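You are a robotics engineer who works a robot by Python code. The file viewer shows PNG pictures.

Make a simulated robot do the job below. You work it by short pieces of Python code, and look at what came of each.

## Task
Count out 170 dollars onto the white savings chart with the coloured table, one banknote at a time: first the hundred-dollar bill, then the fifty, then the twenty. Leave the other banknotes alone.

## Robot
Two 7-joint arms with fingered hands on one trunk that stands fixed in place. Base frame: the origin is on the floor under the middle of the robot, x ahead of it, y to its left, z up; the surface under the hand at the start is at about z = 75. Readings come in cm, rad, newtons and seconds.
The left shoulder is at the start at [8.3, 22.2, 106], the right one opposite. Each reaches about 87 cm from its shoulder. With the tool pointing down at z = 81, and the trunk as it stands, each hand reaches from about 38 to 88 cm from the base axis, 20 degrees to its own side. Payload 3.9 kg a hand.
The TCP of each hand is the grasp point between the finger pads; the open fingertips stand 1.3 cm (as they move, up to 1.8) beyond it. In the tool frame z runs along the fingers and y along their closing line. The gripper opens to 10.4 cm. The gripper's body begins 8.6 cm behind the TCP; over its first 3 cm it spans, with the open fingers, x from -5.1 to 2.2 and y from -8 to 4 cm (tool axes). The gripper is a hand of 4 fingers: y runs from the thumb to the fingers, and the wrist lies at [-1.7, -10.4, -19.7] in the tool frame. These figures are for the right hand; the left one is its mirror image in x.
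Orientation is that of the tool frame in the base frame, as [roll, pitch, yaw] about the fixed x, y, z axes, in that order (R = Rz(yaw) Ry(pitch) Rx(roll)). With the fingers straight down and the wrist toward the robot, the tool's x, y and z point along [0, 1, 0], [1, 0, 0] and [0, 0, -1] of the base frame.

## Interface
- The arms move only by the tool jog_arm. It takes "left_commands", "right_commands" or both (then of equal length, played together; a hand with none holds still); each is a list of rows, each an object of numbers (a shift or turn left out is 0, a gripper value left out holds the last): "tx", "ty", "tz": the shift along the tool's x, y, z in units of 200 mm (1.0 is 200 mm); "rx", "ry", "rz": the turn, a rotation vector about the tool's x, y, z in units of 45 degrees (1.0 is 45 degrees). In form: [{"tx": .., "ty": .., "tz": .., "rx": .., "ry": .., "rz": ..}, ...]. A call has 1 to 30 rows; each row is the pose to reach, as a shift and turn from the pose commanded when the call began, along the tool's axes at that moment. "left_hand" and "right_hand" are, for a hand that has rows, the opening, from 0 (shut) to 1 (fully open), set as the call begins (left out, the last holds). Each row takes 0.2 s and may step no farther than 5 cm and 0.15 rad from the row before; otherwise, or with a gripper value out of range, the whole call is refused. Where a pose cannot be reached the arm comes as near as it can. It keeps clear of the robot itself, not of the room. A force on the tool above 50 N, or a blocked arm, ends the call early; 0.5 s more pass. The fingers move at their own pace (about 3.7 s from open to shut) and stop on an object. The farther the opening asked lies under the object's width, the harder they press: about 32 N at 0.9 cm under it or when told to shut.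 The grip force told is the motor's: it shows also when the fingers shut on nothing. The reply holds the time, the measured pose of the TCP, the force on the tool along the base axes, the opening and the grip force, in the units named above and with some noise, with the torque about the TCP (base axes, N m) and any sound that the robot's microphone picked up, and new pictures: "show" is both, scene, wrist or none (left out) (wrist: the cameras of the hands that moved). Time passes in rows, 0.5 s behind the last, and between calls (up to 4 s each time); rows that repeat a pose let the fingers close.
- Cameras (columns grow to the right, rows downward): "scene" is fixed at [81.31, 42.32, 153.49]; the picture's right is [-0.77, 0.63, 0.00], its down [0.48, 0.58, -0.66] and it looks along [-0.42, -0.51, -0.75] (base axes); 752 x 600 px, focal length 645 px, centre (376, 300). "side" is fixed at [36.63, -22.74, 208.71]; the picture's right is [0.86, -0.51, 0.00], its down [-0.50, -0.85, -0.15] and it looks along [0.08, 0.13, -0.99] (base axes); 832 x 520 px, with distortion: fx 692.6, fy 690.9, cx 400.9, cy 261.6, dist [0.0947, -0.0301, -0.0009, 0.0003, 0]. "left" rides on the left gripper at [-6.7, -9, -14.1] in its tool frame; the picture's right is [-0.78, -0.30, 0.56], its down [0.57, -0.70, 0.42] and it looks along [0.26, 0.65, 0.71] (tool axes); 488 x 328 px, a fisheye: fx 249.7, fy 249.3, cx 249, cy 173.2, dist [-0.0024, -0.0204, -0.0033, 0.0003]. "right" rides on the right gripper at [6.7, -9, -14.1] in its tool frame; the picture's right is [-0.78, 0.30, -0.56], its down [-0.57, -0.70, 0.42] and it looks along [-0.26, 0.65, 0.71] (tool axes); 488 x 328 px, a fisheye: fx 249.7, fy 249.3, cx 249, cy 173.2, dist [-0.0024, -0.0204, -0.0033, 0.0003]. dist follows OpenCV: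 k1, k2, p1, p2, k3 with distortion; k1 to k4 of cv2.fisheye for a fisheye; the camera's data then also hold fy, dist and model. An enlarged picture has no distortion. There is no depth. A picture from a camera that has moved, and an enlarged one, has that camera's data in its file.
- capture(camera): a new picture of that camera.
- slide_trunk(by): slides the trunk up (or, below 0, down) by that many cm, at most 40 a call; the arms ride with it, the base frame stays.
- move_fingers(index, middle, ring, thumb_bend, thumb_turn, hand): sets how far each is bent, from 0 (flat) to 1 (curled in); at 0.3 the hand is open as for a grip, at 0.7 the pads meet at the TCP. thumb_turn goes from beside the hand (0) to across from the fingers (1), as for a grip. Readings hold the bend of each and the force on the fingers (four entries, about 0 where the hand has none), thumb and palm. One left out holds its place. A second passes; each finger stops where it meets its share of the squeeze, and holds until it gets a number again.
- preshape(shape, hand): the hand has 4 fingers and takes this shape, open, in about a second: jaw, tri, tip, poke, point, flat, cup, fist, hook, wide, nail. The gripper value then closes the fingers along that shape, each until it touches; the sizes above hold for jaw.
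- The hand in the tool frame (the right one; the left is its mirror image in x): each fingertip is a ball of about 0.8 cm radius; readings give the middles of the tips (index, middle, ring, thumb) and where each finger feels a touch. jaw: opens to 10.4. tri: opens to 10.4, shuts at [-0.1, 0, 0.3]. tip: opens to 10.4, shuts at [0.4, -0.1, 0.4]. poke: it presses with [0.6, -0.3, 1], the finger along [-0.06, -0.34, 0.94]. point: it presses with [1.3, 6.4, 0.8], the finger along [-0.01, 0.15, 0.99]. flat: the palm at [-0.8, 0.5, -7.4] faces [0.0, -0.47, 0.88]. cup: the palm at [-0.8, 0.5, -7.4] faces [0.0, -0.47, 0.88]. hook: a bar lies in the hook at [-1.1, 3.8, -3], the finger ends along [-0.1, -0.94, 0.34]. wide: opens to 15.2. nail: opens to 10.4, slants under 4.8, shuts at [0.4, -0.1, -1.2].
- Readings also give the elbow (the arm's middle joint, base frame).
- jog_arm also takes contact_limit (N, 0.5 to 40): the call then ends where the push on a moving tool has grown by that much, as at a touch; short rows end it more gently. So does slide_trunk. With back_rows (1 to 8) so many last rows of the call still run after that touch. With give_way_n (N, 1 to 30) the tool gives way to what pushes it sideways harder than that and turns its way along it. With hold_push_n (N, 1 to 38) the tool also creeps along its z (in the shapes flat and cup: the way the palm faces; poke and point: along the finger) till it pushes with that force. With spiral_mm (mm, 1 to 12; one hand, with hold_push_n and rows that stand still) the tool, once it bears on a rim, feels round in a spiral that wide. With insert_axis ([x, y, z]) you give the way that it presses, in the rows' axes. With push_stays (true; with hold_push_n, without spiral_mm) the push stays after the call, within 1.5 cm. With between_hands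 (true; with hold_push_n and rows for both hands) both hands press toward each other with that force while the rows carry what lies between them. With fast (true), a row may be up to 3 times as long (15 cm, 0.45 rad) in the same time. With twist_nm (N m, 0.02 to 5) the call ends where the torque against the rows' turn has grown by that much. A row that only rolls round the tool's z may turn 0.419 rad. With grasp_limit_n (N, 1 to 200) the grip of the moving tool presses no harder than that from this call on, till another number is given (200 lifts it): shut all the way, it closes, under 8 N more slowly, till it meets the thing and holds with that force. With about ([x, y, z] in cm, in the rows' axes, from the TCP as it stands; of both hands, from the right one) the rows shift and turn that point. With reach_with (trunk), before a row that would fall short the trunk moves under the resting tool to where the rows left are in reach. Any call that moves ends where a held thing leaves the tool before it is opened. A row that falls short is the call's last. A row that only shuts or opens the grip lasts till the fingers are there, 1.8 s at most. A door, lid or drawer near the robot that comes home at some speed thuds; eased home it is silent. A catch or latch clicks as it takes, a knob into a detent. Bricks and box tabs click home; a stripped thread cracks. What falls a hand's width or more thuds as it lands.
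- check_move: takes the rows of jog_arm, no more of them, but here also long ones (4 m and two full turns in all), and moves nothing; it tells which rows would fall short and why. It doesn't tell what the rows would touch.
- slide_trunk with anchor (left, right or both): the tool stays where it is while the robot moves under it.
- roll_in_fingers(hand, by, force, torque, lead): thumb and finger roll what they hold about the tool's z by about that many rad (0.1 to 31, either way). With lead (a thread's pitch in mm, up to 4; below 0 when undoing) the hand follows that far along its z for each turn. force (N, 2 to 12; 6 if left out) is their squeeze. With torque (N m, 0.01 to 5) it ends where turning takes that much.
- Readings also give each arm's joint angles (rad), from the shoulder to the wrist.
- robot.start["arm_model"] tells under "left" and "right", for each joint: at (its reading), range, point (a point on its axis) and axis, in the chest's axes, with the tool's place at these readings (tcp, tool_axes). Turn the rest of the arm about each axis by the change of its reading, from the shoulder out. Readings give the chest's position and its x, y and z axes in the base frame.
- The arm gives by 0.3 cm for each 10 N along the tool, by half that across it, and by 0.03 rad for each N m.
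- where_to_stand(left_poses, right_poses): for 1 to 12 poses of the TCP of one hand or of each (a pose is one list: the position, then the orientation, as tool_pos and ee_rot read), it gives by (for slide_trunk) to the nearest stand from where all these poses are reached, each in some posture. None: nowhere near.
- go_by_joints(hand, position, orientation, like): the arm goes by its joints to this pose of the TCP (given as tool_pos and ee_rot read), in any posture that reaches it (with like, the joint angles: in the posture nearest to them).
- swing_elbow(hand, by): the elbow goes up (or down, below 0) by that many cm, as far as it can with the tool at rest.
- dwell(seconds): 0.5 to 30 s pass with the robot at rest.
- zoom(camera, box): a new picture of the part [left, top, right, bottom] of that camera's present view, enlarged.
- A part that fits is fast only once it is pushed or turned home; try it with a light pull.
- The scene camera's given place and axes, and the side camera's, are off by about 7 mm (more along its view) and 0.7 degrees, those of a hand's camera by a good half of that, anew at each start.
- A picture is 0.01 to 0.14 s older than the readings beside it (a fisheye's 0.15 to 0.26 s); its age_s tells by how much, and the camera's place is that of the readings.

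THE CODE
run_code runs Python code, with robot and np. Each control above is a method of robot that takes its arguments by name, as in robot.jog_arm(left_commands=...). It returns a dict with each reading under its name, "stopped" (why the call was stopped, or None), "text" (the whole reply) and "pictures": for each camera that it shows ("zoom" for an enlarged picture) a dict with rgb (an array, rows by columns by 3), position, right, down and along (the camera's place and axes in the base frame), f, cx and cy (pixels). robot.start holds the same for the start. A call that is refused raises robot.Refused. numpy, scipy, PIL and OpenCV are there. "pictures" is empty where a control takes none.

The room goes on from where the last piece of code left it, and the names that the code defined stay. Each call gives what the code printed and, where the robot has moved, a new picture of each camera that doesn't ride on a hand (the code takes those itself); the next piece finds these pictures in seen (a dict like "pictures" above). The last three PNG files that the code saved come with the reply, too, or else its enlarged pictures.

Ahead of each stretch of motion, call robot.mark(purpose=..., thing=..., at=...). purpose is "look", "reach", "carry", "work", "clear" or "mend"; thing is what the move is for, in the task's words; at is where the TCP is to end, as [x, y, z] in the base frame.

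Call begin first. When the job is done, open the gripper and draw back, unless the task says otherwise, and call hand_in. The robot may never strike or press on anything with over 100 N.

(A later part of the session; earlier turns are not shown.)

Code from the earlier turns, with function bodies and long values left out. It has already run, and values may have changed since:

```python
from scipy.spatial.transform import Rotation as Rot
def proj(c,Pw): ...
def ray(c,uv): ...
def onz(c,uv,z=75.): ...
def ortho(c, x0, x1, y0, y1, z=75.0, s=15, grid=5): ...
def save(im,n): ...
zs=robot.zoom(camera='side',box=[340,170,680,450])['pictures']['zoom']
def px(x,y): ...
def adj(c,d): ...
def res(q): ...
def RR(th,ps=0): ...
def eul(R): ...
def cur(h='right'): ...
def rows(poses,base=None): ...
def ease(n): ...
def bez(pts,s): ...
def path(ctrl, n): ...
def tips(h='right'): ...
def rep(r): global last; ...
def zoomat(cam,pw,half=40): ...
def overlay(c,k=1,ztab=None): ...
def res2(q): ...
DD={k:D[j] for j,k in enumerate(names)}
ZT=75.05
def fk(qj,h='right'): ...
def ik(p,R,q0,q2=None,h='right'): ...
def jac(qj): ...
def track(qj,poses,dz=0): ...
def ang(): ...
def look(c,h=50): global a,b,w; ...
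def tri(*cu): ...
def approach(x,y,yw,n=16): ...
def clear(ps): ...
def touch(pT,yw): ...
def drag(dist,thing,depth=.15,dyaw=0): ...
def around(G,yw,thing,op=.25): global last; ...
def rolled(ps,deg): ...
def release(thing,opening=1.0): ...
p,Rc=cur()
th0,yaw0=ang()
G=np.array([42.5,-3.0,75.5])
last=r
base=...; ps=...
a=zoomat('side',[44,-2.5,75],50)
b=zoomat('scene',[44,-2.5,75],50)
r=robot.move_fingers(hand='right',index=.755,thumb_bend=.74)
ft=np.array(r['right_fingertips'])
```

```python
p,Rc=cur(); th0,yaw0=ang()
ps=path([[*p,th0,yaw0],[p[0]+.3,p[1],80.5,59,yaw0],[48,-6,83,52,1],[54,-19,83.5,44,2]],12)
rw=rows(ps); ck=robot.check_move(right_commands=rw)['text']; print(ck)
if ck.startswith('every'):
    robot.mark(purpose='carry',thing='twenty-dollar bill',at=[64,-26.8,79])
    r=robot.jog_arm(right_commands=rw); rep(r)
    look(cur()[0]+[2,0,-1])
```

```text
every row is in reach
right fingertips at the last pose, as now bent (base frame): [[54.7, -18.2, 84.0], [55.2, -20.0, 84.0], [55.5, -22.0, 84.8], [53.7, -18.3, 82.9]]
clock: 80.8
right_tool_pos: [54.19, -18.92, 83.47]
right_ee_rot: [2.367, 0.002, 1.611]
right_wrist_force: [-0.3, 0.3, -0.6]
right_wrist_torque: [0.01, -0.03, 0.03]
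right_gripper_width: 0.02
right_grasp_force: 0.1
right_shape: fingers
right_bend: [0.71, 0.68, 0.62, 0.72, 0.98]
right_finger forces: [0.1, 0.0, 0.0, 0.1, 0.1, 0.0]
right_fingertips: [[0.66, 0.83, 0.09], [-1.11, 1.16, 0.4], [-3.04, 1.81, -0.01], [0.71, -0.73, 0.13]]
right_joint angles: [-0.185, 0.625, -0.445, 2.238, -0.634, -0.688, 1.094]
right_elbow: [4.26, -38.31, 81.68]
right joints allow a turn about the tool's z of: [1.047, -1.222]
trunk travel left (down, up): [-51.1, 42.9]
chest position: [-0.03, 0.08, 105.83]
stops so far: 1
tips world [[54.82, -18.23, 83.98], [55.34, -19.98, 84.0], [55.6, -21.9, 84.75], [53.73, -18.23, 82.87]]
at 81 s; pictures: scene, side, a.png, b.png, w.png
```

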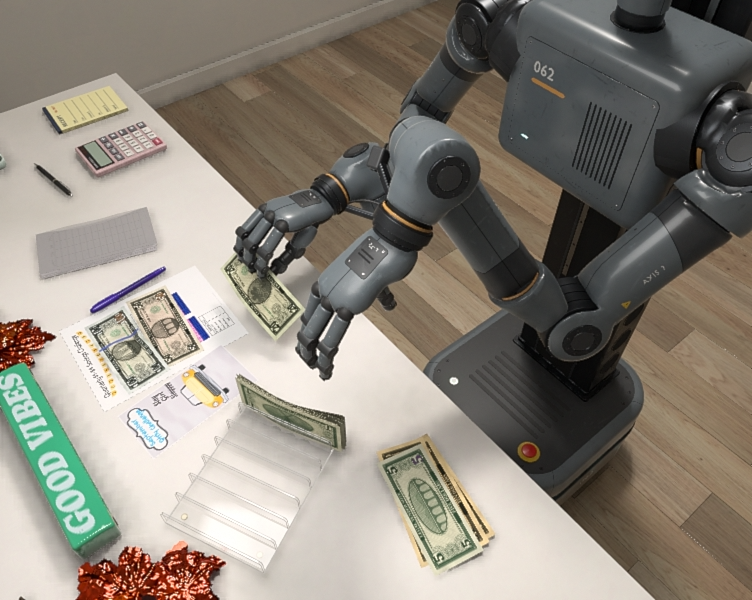

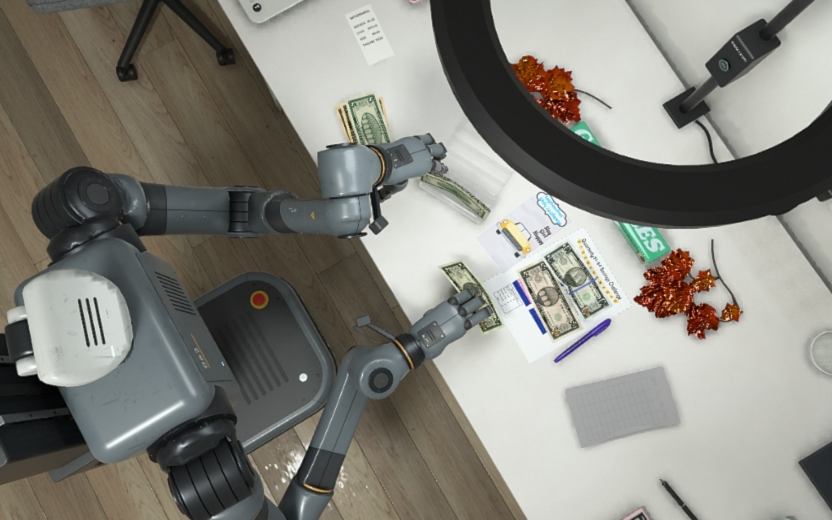

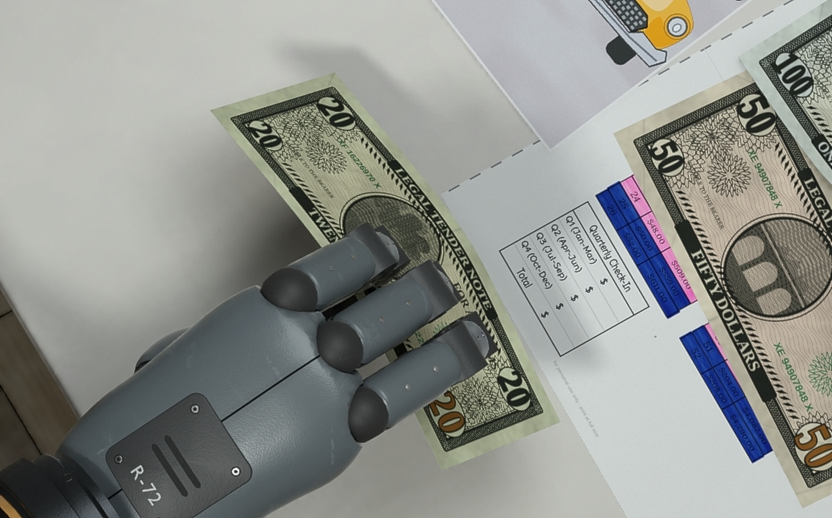

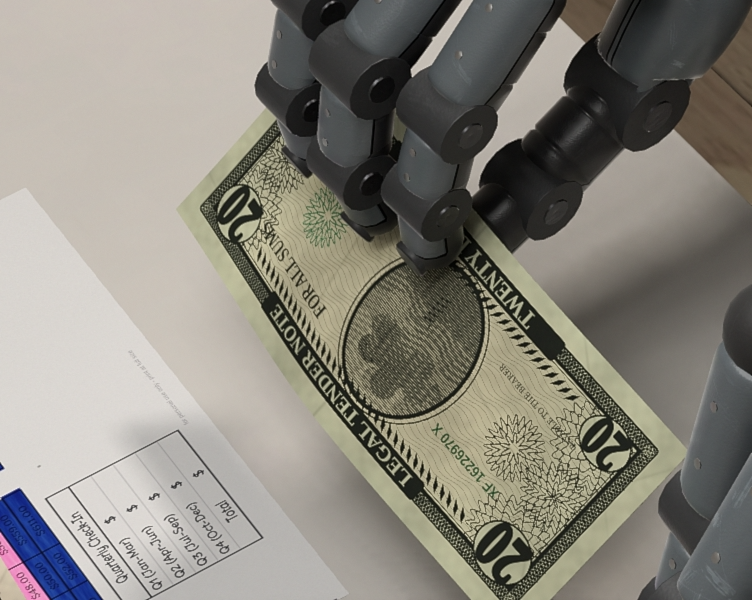

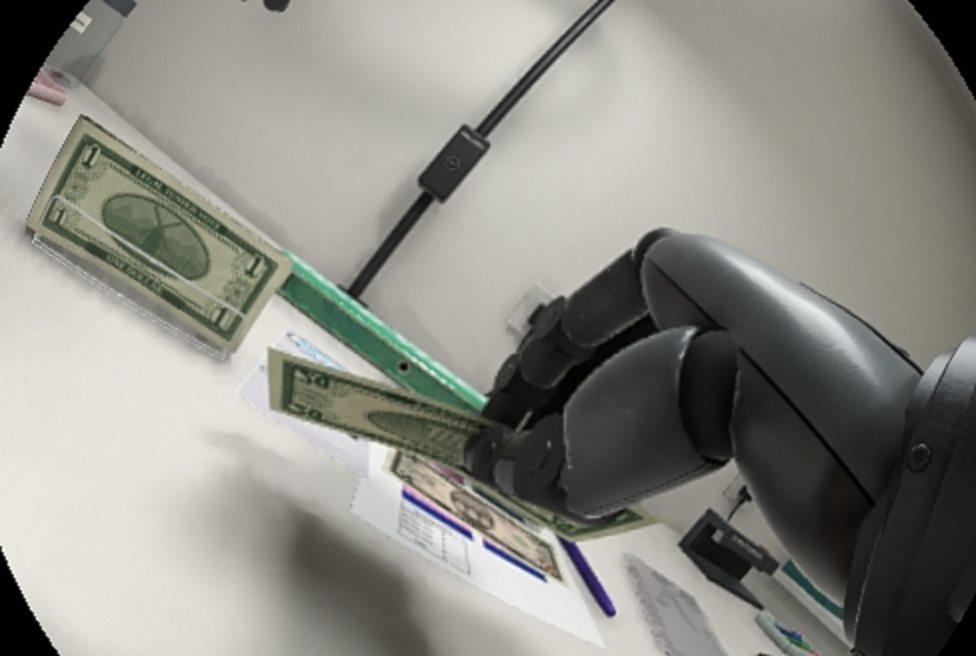

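```python
p,Rc=cur(); NT=[]
for nm,u1,u2 in [('nl',(211,110),(686,447)),('fl',(336,72),(508,632)),('fr',(560,423),(176,208)),('fm',(464,226),(313,412))]:
    x=tri((a,u1),(b,u2)); NT.append(Rc.T@(x-p)); print(nm,x.round(2),NT[-1].round(2),(proj(a,x)-u1).round(1))
NT=np.array(NT)
for th,ro,yw in ((34,0,0),(34,7,0),(34,7,2)):
    print(th,(NT@(Rot.from_euler('x',ro,degrees=True).as_matrix()@RR(th,yw)).T).round(1).tolist())
c=zoomat('side',[70,-26,75],75); d=zoomat('scene',[70,-26,75],85)
save(np.hstack([ortho(c,56,86,-39,-14,z=ZT,s=20,grid=2),ortho(d,56,86,-39,-14,z=ZT,s=20,grid=2)]),'a.png')
c2=zoomat('side',[73,-26,75],43); d2=zoomat('scene',[73,-26,75],50); save(c2['rgb'],'b.png'); save(d2['rgb'],'w.png')
```

```text
nl [ 52.73 -10.58  82.05] [ 8.4  -1.78  0.21] [ 0.5 -0.2]
fl [ 57.88 -11.32  78.2 ] [ 7.46 -0.82  6.55] [-0.7 -0.2]
fr [ 57.81 -26.47  80.59] [-7.69  0.35  4.39] [ 0.4 -0.2]
fm [ 58.59 -18.65  80.22] [0.09 0.88 5.4 ] [-1.3 -0.1]
34 [[-1.4, 8.4, -1.2], [3.0, 7.5, -5.9], [2.7, -7.7, -3.4], [3.7, 0.1, -4.0]]
34 [[-1.4, 8.5, -0.1], [3.0, 8.1, -4.9], [2.7, -7.2, -4.4], [3.7, 0.6, -3.9]]
34 [[-1.7, 8.4, -0.1], [2.7, 8.2, -4.9], [3.0, -7.1, -4.3], [3.7, 0.7, -3.9]]
at 81 s; pictures: a.png, b.png, w.png
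```

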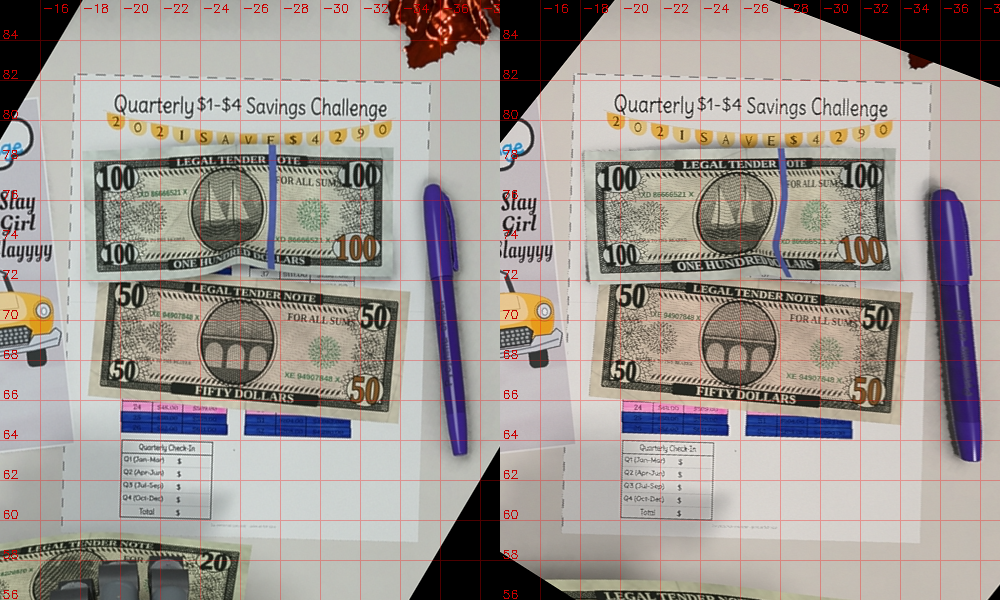

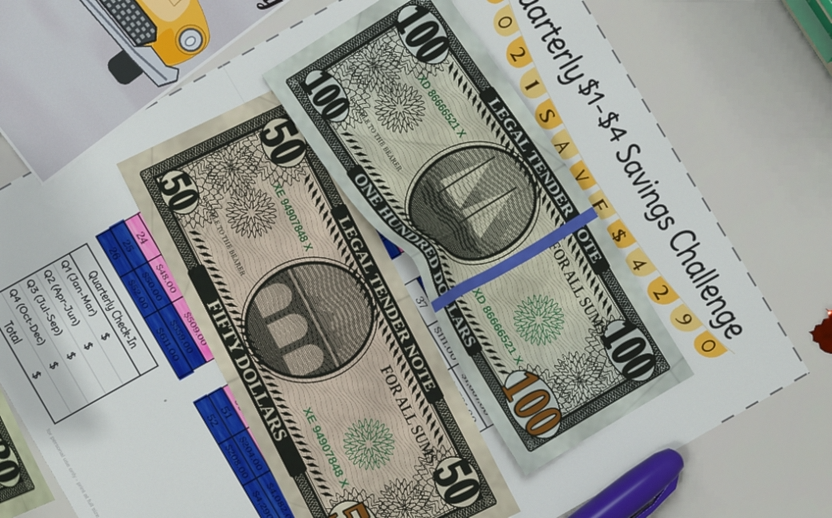

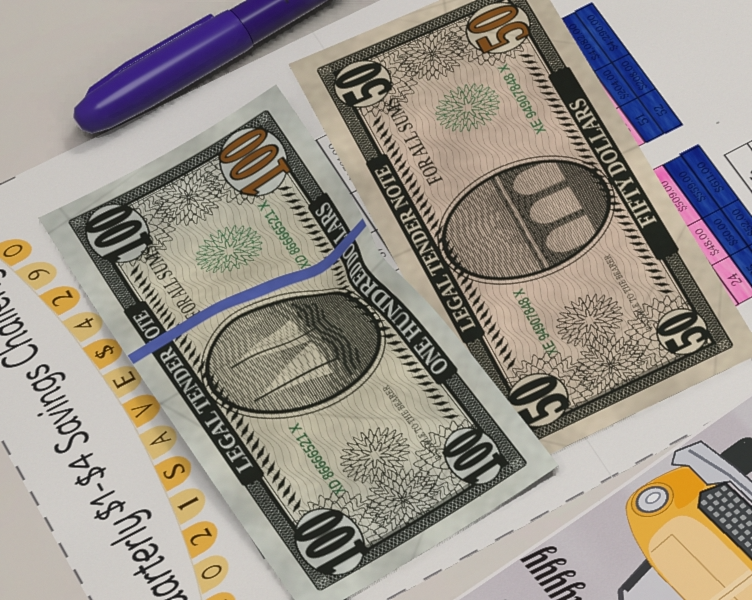

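```python
print('kink',tri((c2,(419,263)),(d2,(381,255))).round(2),'stripe end',tri((c2,(434,306)),(d2,(364,224))).round(2),'nl',tri((c2,(263,76)),(d2,(556,468))).round(2))
p,Rc=cur(); th0,yaw0=ang()
T3=[63.75,-26.55,79.1]
ps=rolled(path([[*p,th0,yaw0],[58,-23.5,84,39,1],[63.2,-26.5,83,34,0],[*T3,34,0]],11),8.5)
print((ps[-1][0]+NT@ps[-1][1].T).round(1)); qq=track(last['right_joint angles'],ps); print(qq.round(2),fk(qq)[0][3:7].round(1).tolist())
rw=rows(ps); ck=robot.check_move(right_commands=rw)['text']; print(ck)
if ck.startswith('every') and fk(qq)[0][4][2]>76.5:
    robot.mark(purpose='carry',thing='twenty-dollar bill',at=T3)
    r=robot.jog_arm(right_commands=rw); rep(r)
    look(cur()[0]+[2,0,-2],55)
```

```text
kink [ 72.5  -26.04  76.43] stripe end [ 72.3  -27.48  76.09] nl [ 71.84 -18.37  75.2 ]
[[ 62.4 -18.1  79.2]
 [ 66.7 -18.3  74.4]
 [ 66.5 -33.6  74.6]
 [ 67.5 -25.9  75.2]]
[ 0.07  0.76 -0.37  1.92 -0.11 -0.61  1.06] [[11.7, -41.3, 84.4], [22.3, -37.5, 83.0], [44.1, -29.8, 89.2], [49.3, -29.5, 87.4]]
every row is in reach
right fingertips at the last pose, as now bent (base frame): [[64.3, -26.0, 79.5], [64.7, -27.8, 79.2], [65.1, -29.8, 79.6], [63.1, -25.9, 78.6]]
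clock: 83.4
right_tool_pos: [63.53, -26.67, 79.04]
right_ee_rot: [2.548, -0.148, 1.568]
right_wrist_force: [-0.2, 0.5, -0.7]
right_wrist_torque: [0.0, -0.01, 0.0]
right_gripper_width: 0.02
right_grasp_force: 0.1
right_shape: fingers
right_bend: [0.71, 0.68, 0.62, 0.72, 0.98]
right_finger forces: [0.1, 0.0, 0.0, 0.0, 0.1, 0.0]
right_fingertips: [[0.66, 0.83, 0.09], [-1.11, 1.16, 0.4], [-3.04, 1.81, -0.01], [0.71, -0.73, 0.13]]
right_joint angles: [0.063, 0.754, -0.363, 1.92, -0.117, -0.613, 1.058]
right_elbow: [11.46, -41.42, 84.22]
right joints allow a turn about the tool's z of: [2.793, -5.76]
trunk travel left (down, up): [-51.1, 42.9]
chest position: [-0.01, 0.07, 105.84]
stops so far: 1
tips world [[64.27, -26.08, 79.52], [64.71, -27.82, 79.19], [65.02, -29.83, 79.6], [63.0, -25.89, 78.63]]
at 83 s; pictures: scene, side, a.png, b.png, w.png
```

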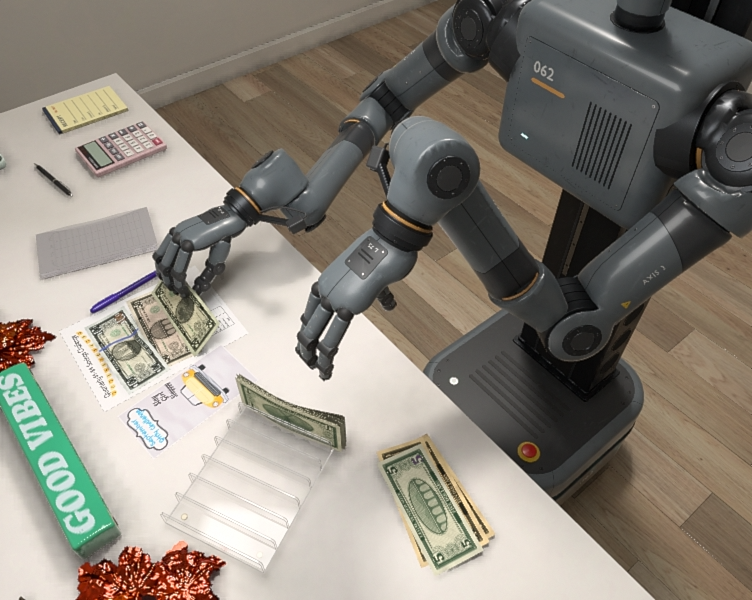

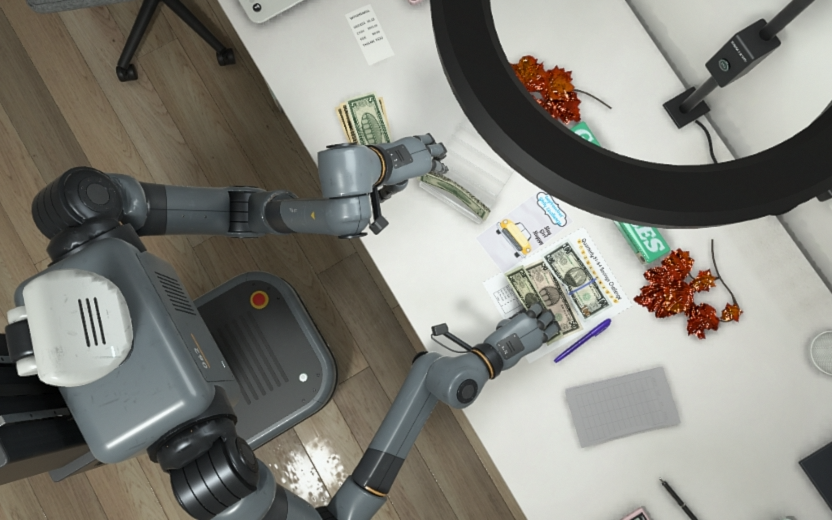

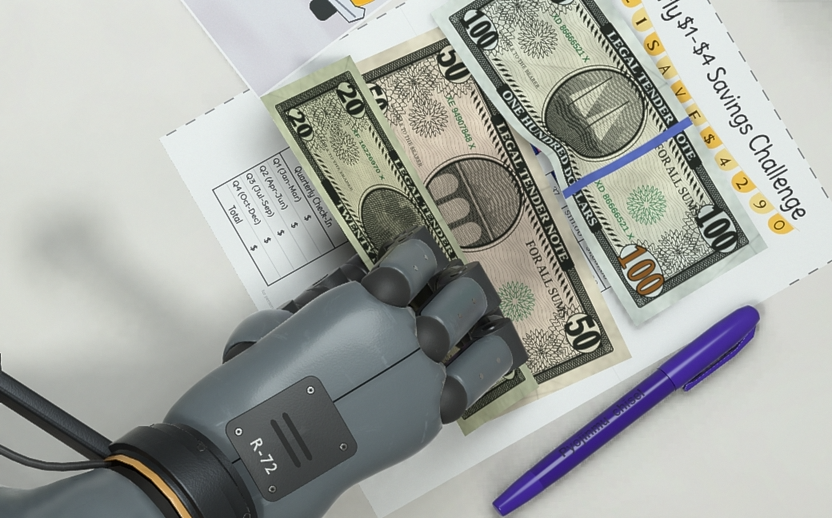

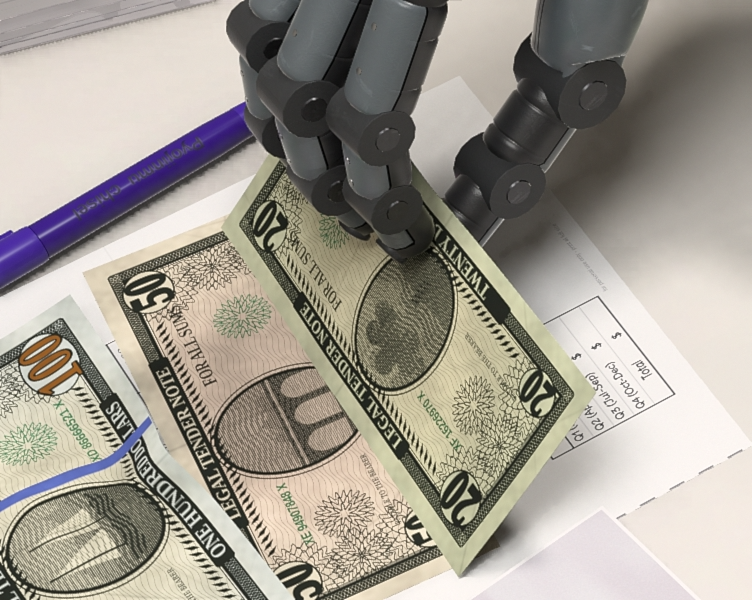

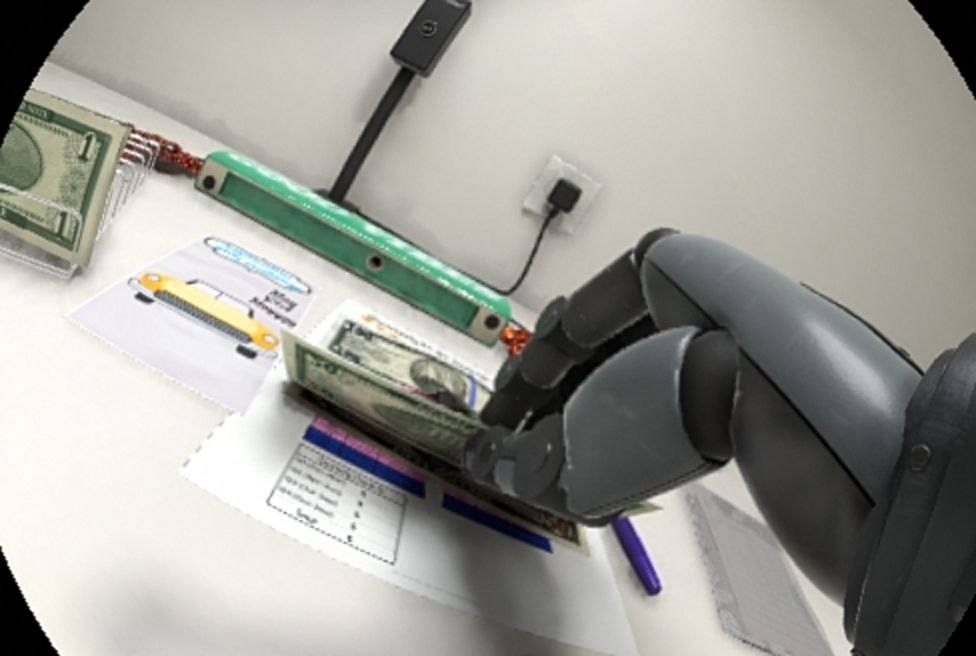

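```python
release('twenty-dollar bill')
look([69,-26,75],70)
save(ortho(b,56,86,-39,-14,z=ZT,s=24,grid=2),'a.png')
```

```text
clock: 87.2
right_tool_pos: [59.46, -26.69, 86.72]
right_ee_rot: [2.552, -0.149, 1.569]
right_wrist_force: [0.4, -1.0, -0.1]
right_wrist_torque: [-0.01, 0.02, -0.02]
right_gripper_width: 9.5
right_grasp_force: 0.0
right_shape: jaw
right_bend: [0.31, 0.3, 0.3, 0.36, 0.97]
right_finger forces: [0.1, 0.0, 0.0, 0.1, 0.1, 0.0]
right_fingertips: [[1.19, 5.64, 0.29], [-1.13, 5.92, 0.46], [-3.56, 5.97, 0.01], [-0.01, -5.98, 0.14]]
right_joint angles: [-0.003, 0.923, -0.264, 2.206, 0.042, -0.792, 1.061]
right_elbow: [9.78, -44.97, 87.73]
right joints allow a turn about the tool's z of: [1.92, -0.873]
trunk travel left (down, up): [-51.1, 42.9]
chest position: [-0.02, 0.06, 105.82]
stops so far: 1
tips world [[64.31, -25.95, 89.76], [64.63, -28.25, 89.43], [64.42, -30.71, 89.47], [54.57, -26.18, 83.32]]
at 88 s; pictures: scene, side, b.png, w.png, a.png
```

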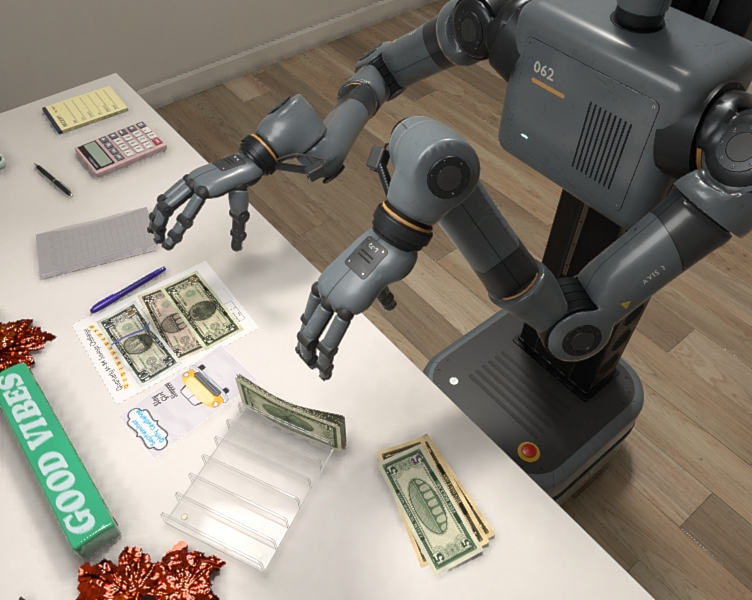

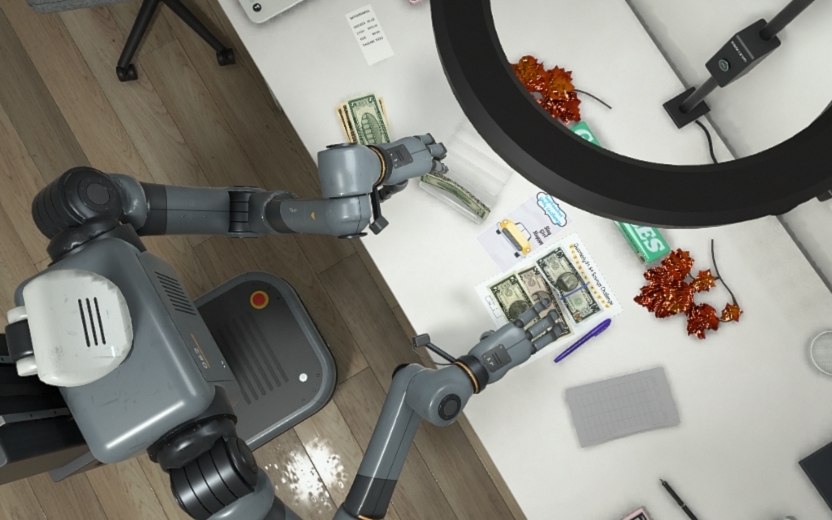

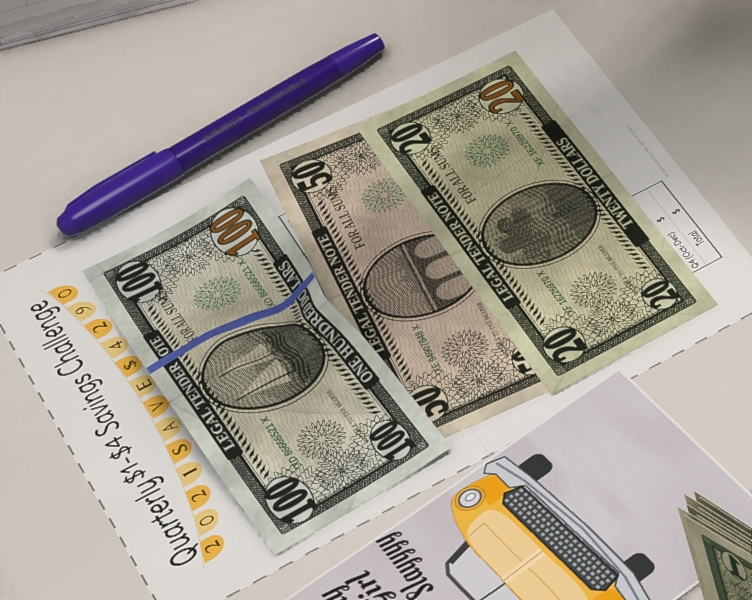

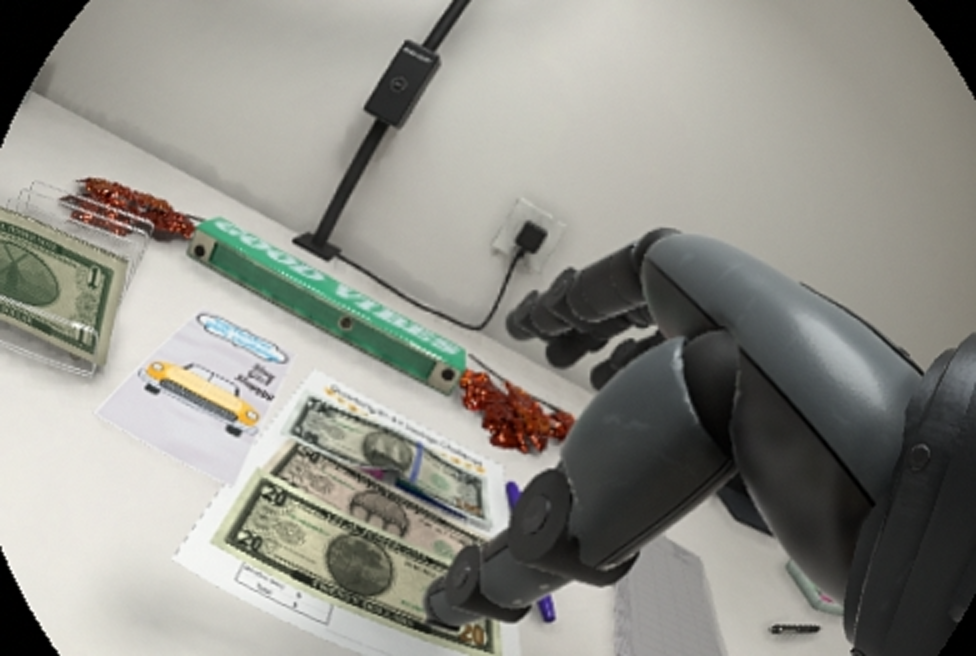

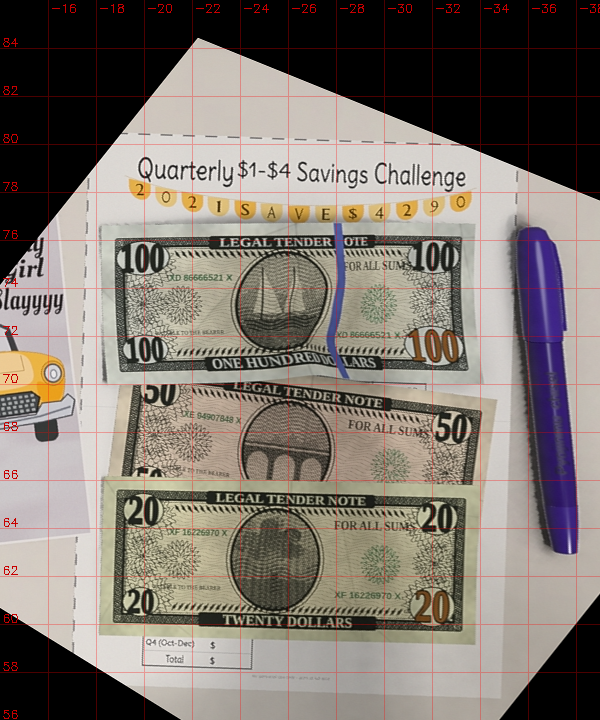

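```python
p,Rc=cur()
E=[53,-38,94]
ps=path([[*p,34,0],[57,-30,92,24,0],[*E,15,0]],8)
ps=[(pp,Rot.from_euler('x',8.5*(1-s),degrees=True).as_matrix()@Rk) for (pp,Rk),s in zip(ps,ease(8))]
rw=rows(ps); ck=robot.check_move(right_commands=rw)['text']; print(ck)
if ck.startswith('every'):
    robot.mark(purpose='clear',thing='twenty-dollar bill',at=E)
    r=robot.jog_arm(right_commands=rw); rep(r)
zs2=robot.zoom(camera='side',box=[340,170,680,450])['pictures']['zoom']
save(np.hstack([ortho(adj(c_,DD['side']),54,86,-42,-4,z=ZT,s=14) for c_ in (zs,zs2)]),'a.png')
save(zoomat('side',[69,-26,75],80)['rgb'],'b.png')
```

```text
every row is in reach
right fingertips at the last pose, as now bent (base frame): [[58.6, -36.7, 95.1], [58.8, -39.0, 95.0], [58.8, -41.4, 95.5], [47.2, -37.9, 92.3]]
clock: 91.7
right_tool_pos: [53.12, -38.04, 94.01]
right_ee_rot: [2.879, 0.001, 1.566]
right_wrist_force: [0.1, -0.4, 0.9]
right_wrist_torque: [-0.01, -0.03, -0.01]
right_gripper_width: 9.5
right_grasp_force: 0.1
right_shape: jaw
right_bend: [0.31, 0.3, 0.3, 0.36, 0.97]
right_finger forces: [0.0, 0.0, 0.0, 0.1, 0.1, 0.0]
right_fingertips: [[1.19, 5.64, 0.29], [-1.13, 5.92, 0.46], [-3.56, 5.97, 0.01], [-0.01, -5.98, 0.14]]
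right_joint angles: [-0.232, 1.337, 0.335, 2.299, 0.941, -1.044, 0.677]
right_elbow: [5.89, -50.73, 99.84]
right joints allow a turn about the tool's z of: [2.094, -3.665]
trunk travel left (down, up): [-51.1, 42.9]
chest position: [-0.02, 0.06, 105.83]
stops so far: 1
tips world [[58.65, -36.88, 95.19], [58.95, -39.2, 95.1], [58.87, -41.63, 95.55], [47.38, -38.02, 92.32]]
at 92 s; pictures: scene, side, a.png, b.png
```

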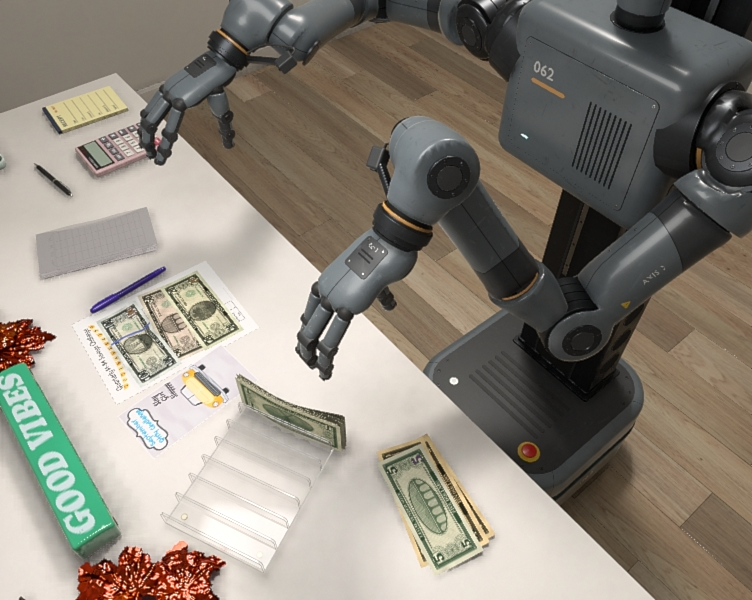

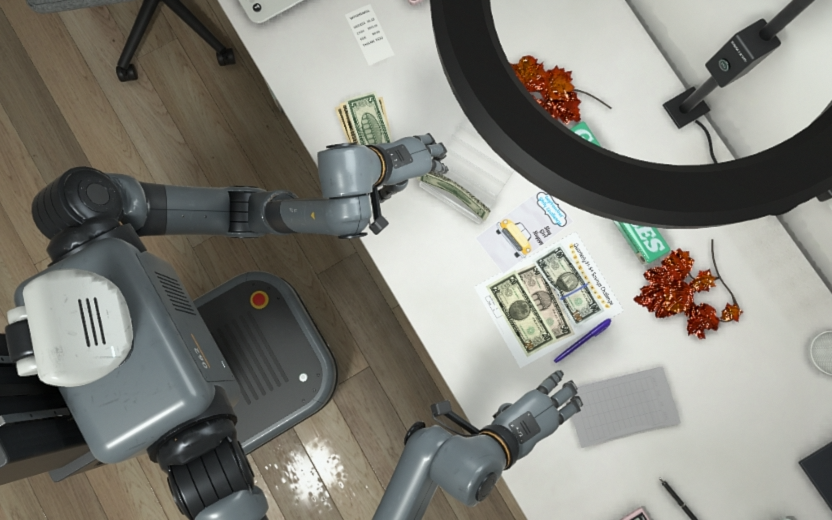

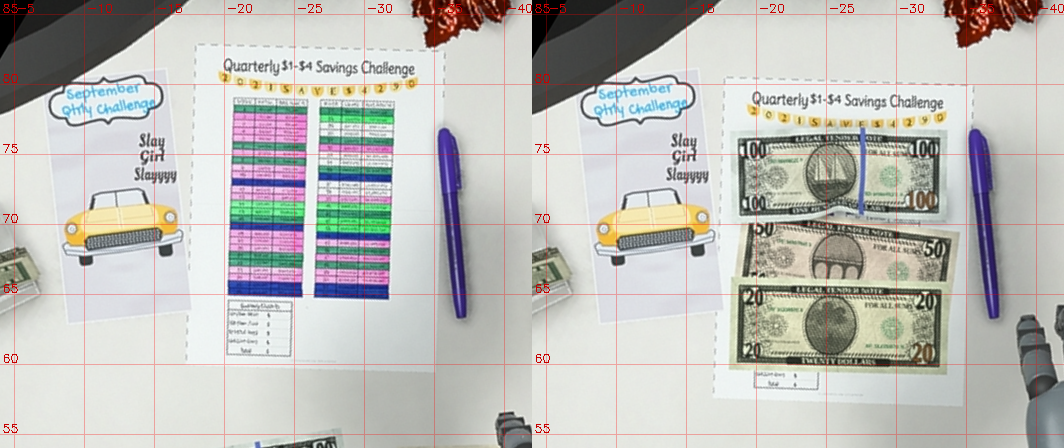

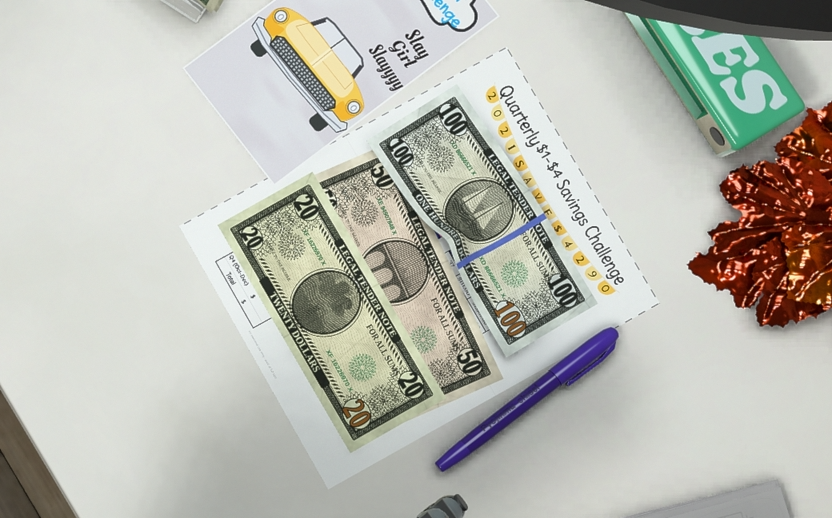

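Request:
hand_in()

```text
Handed in.
```

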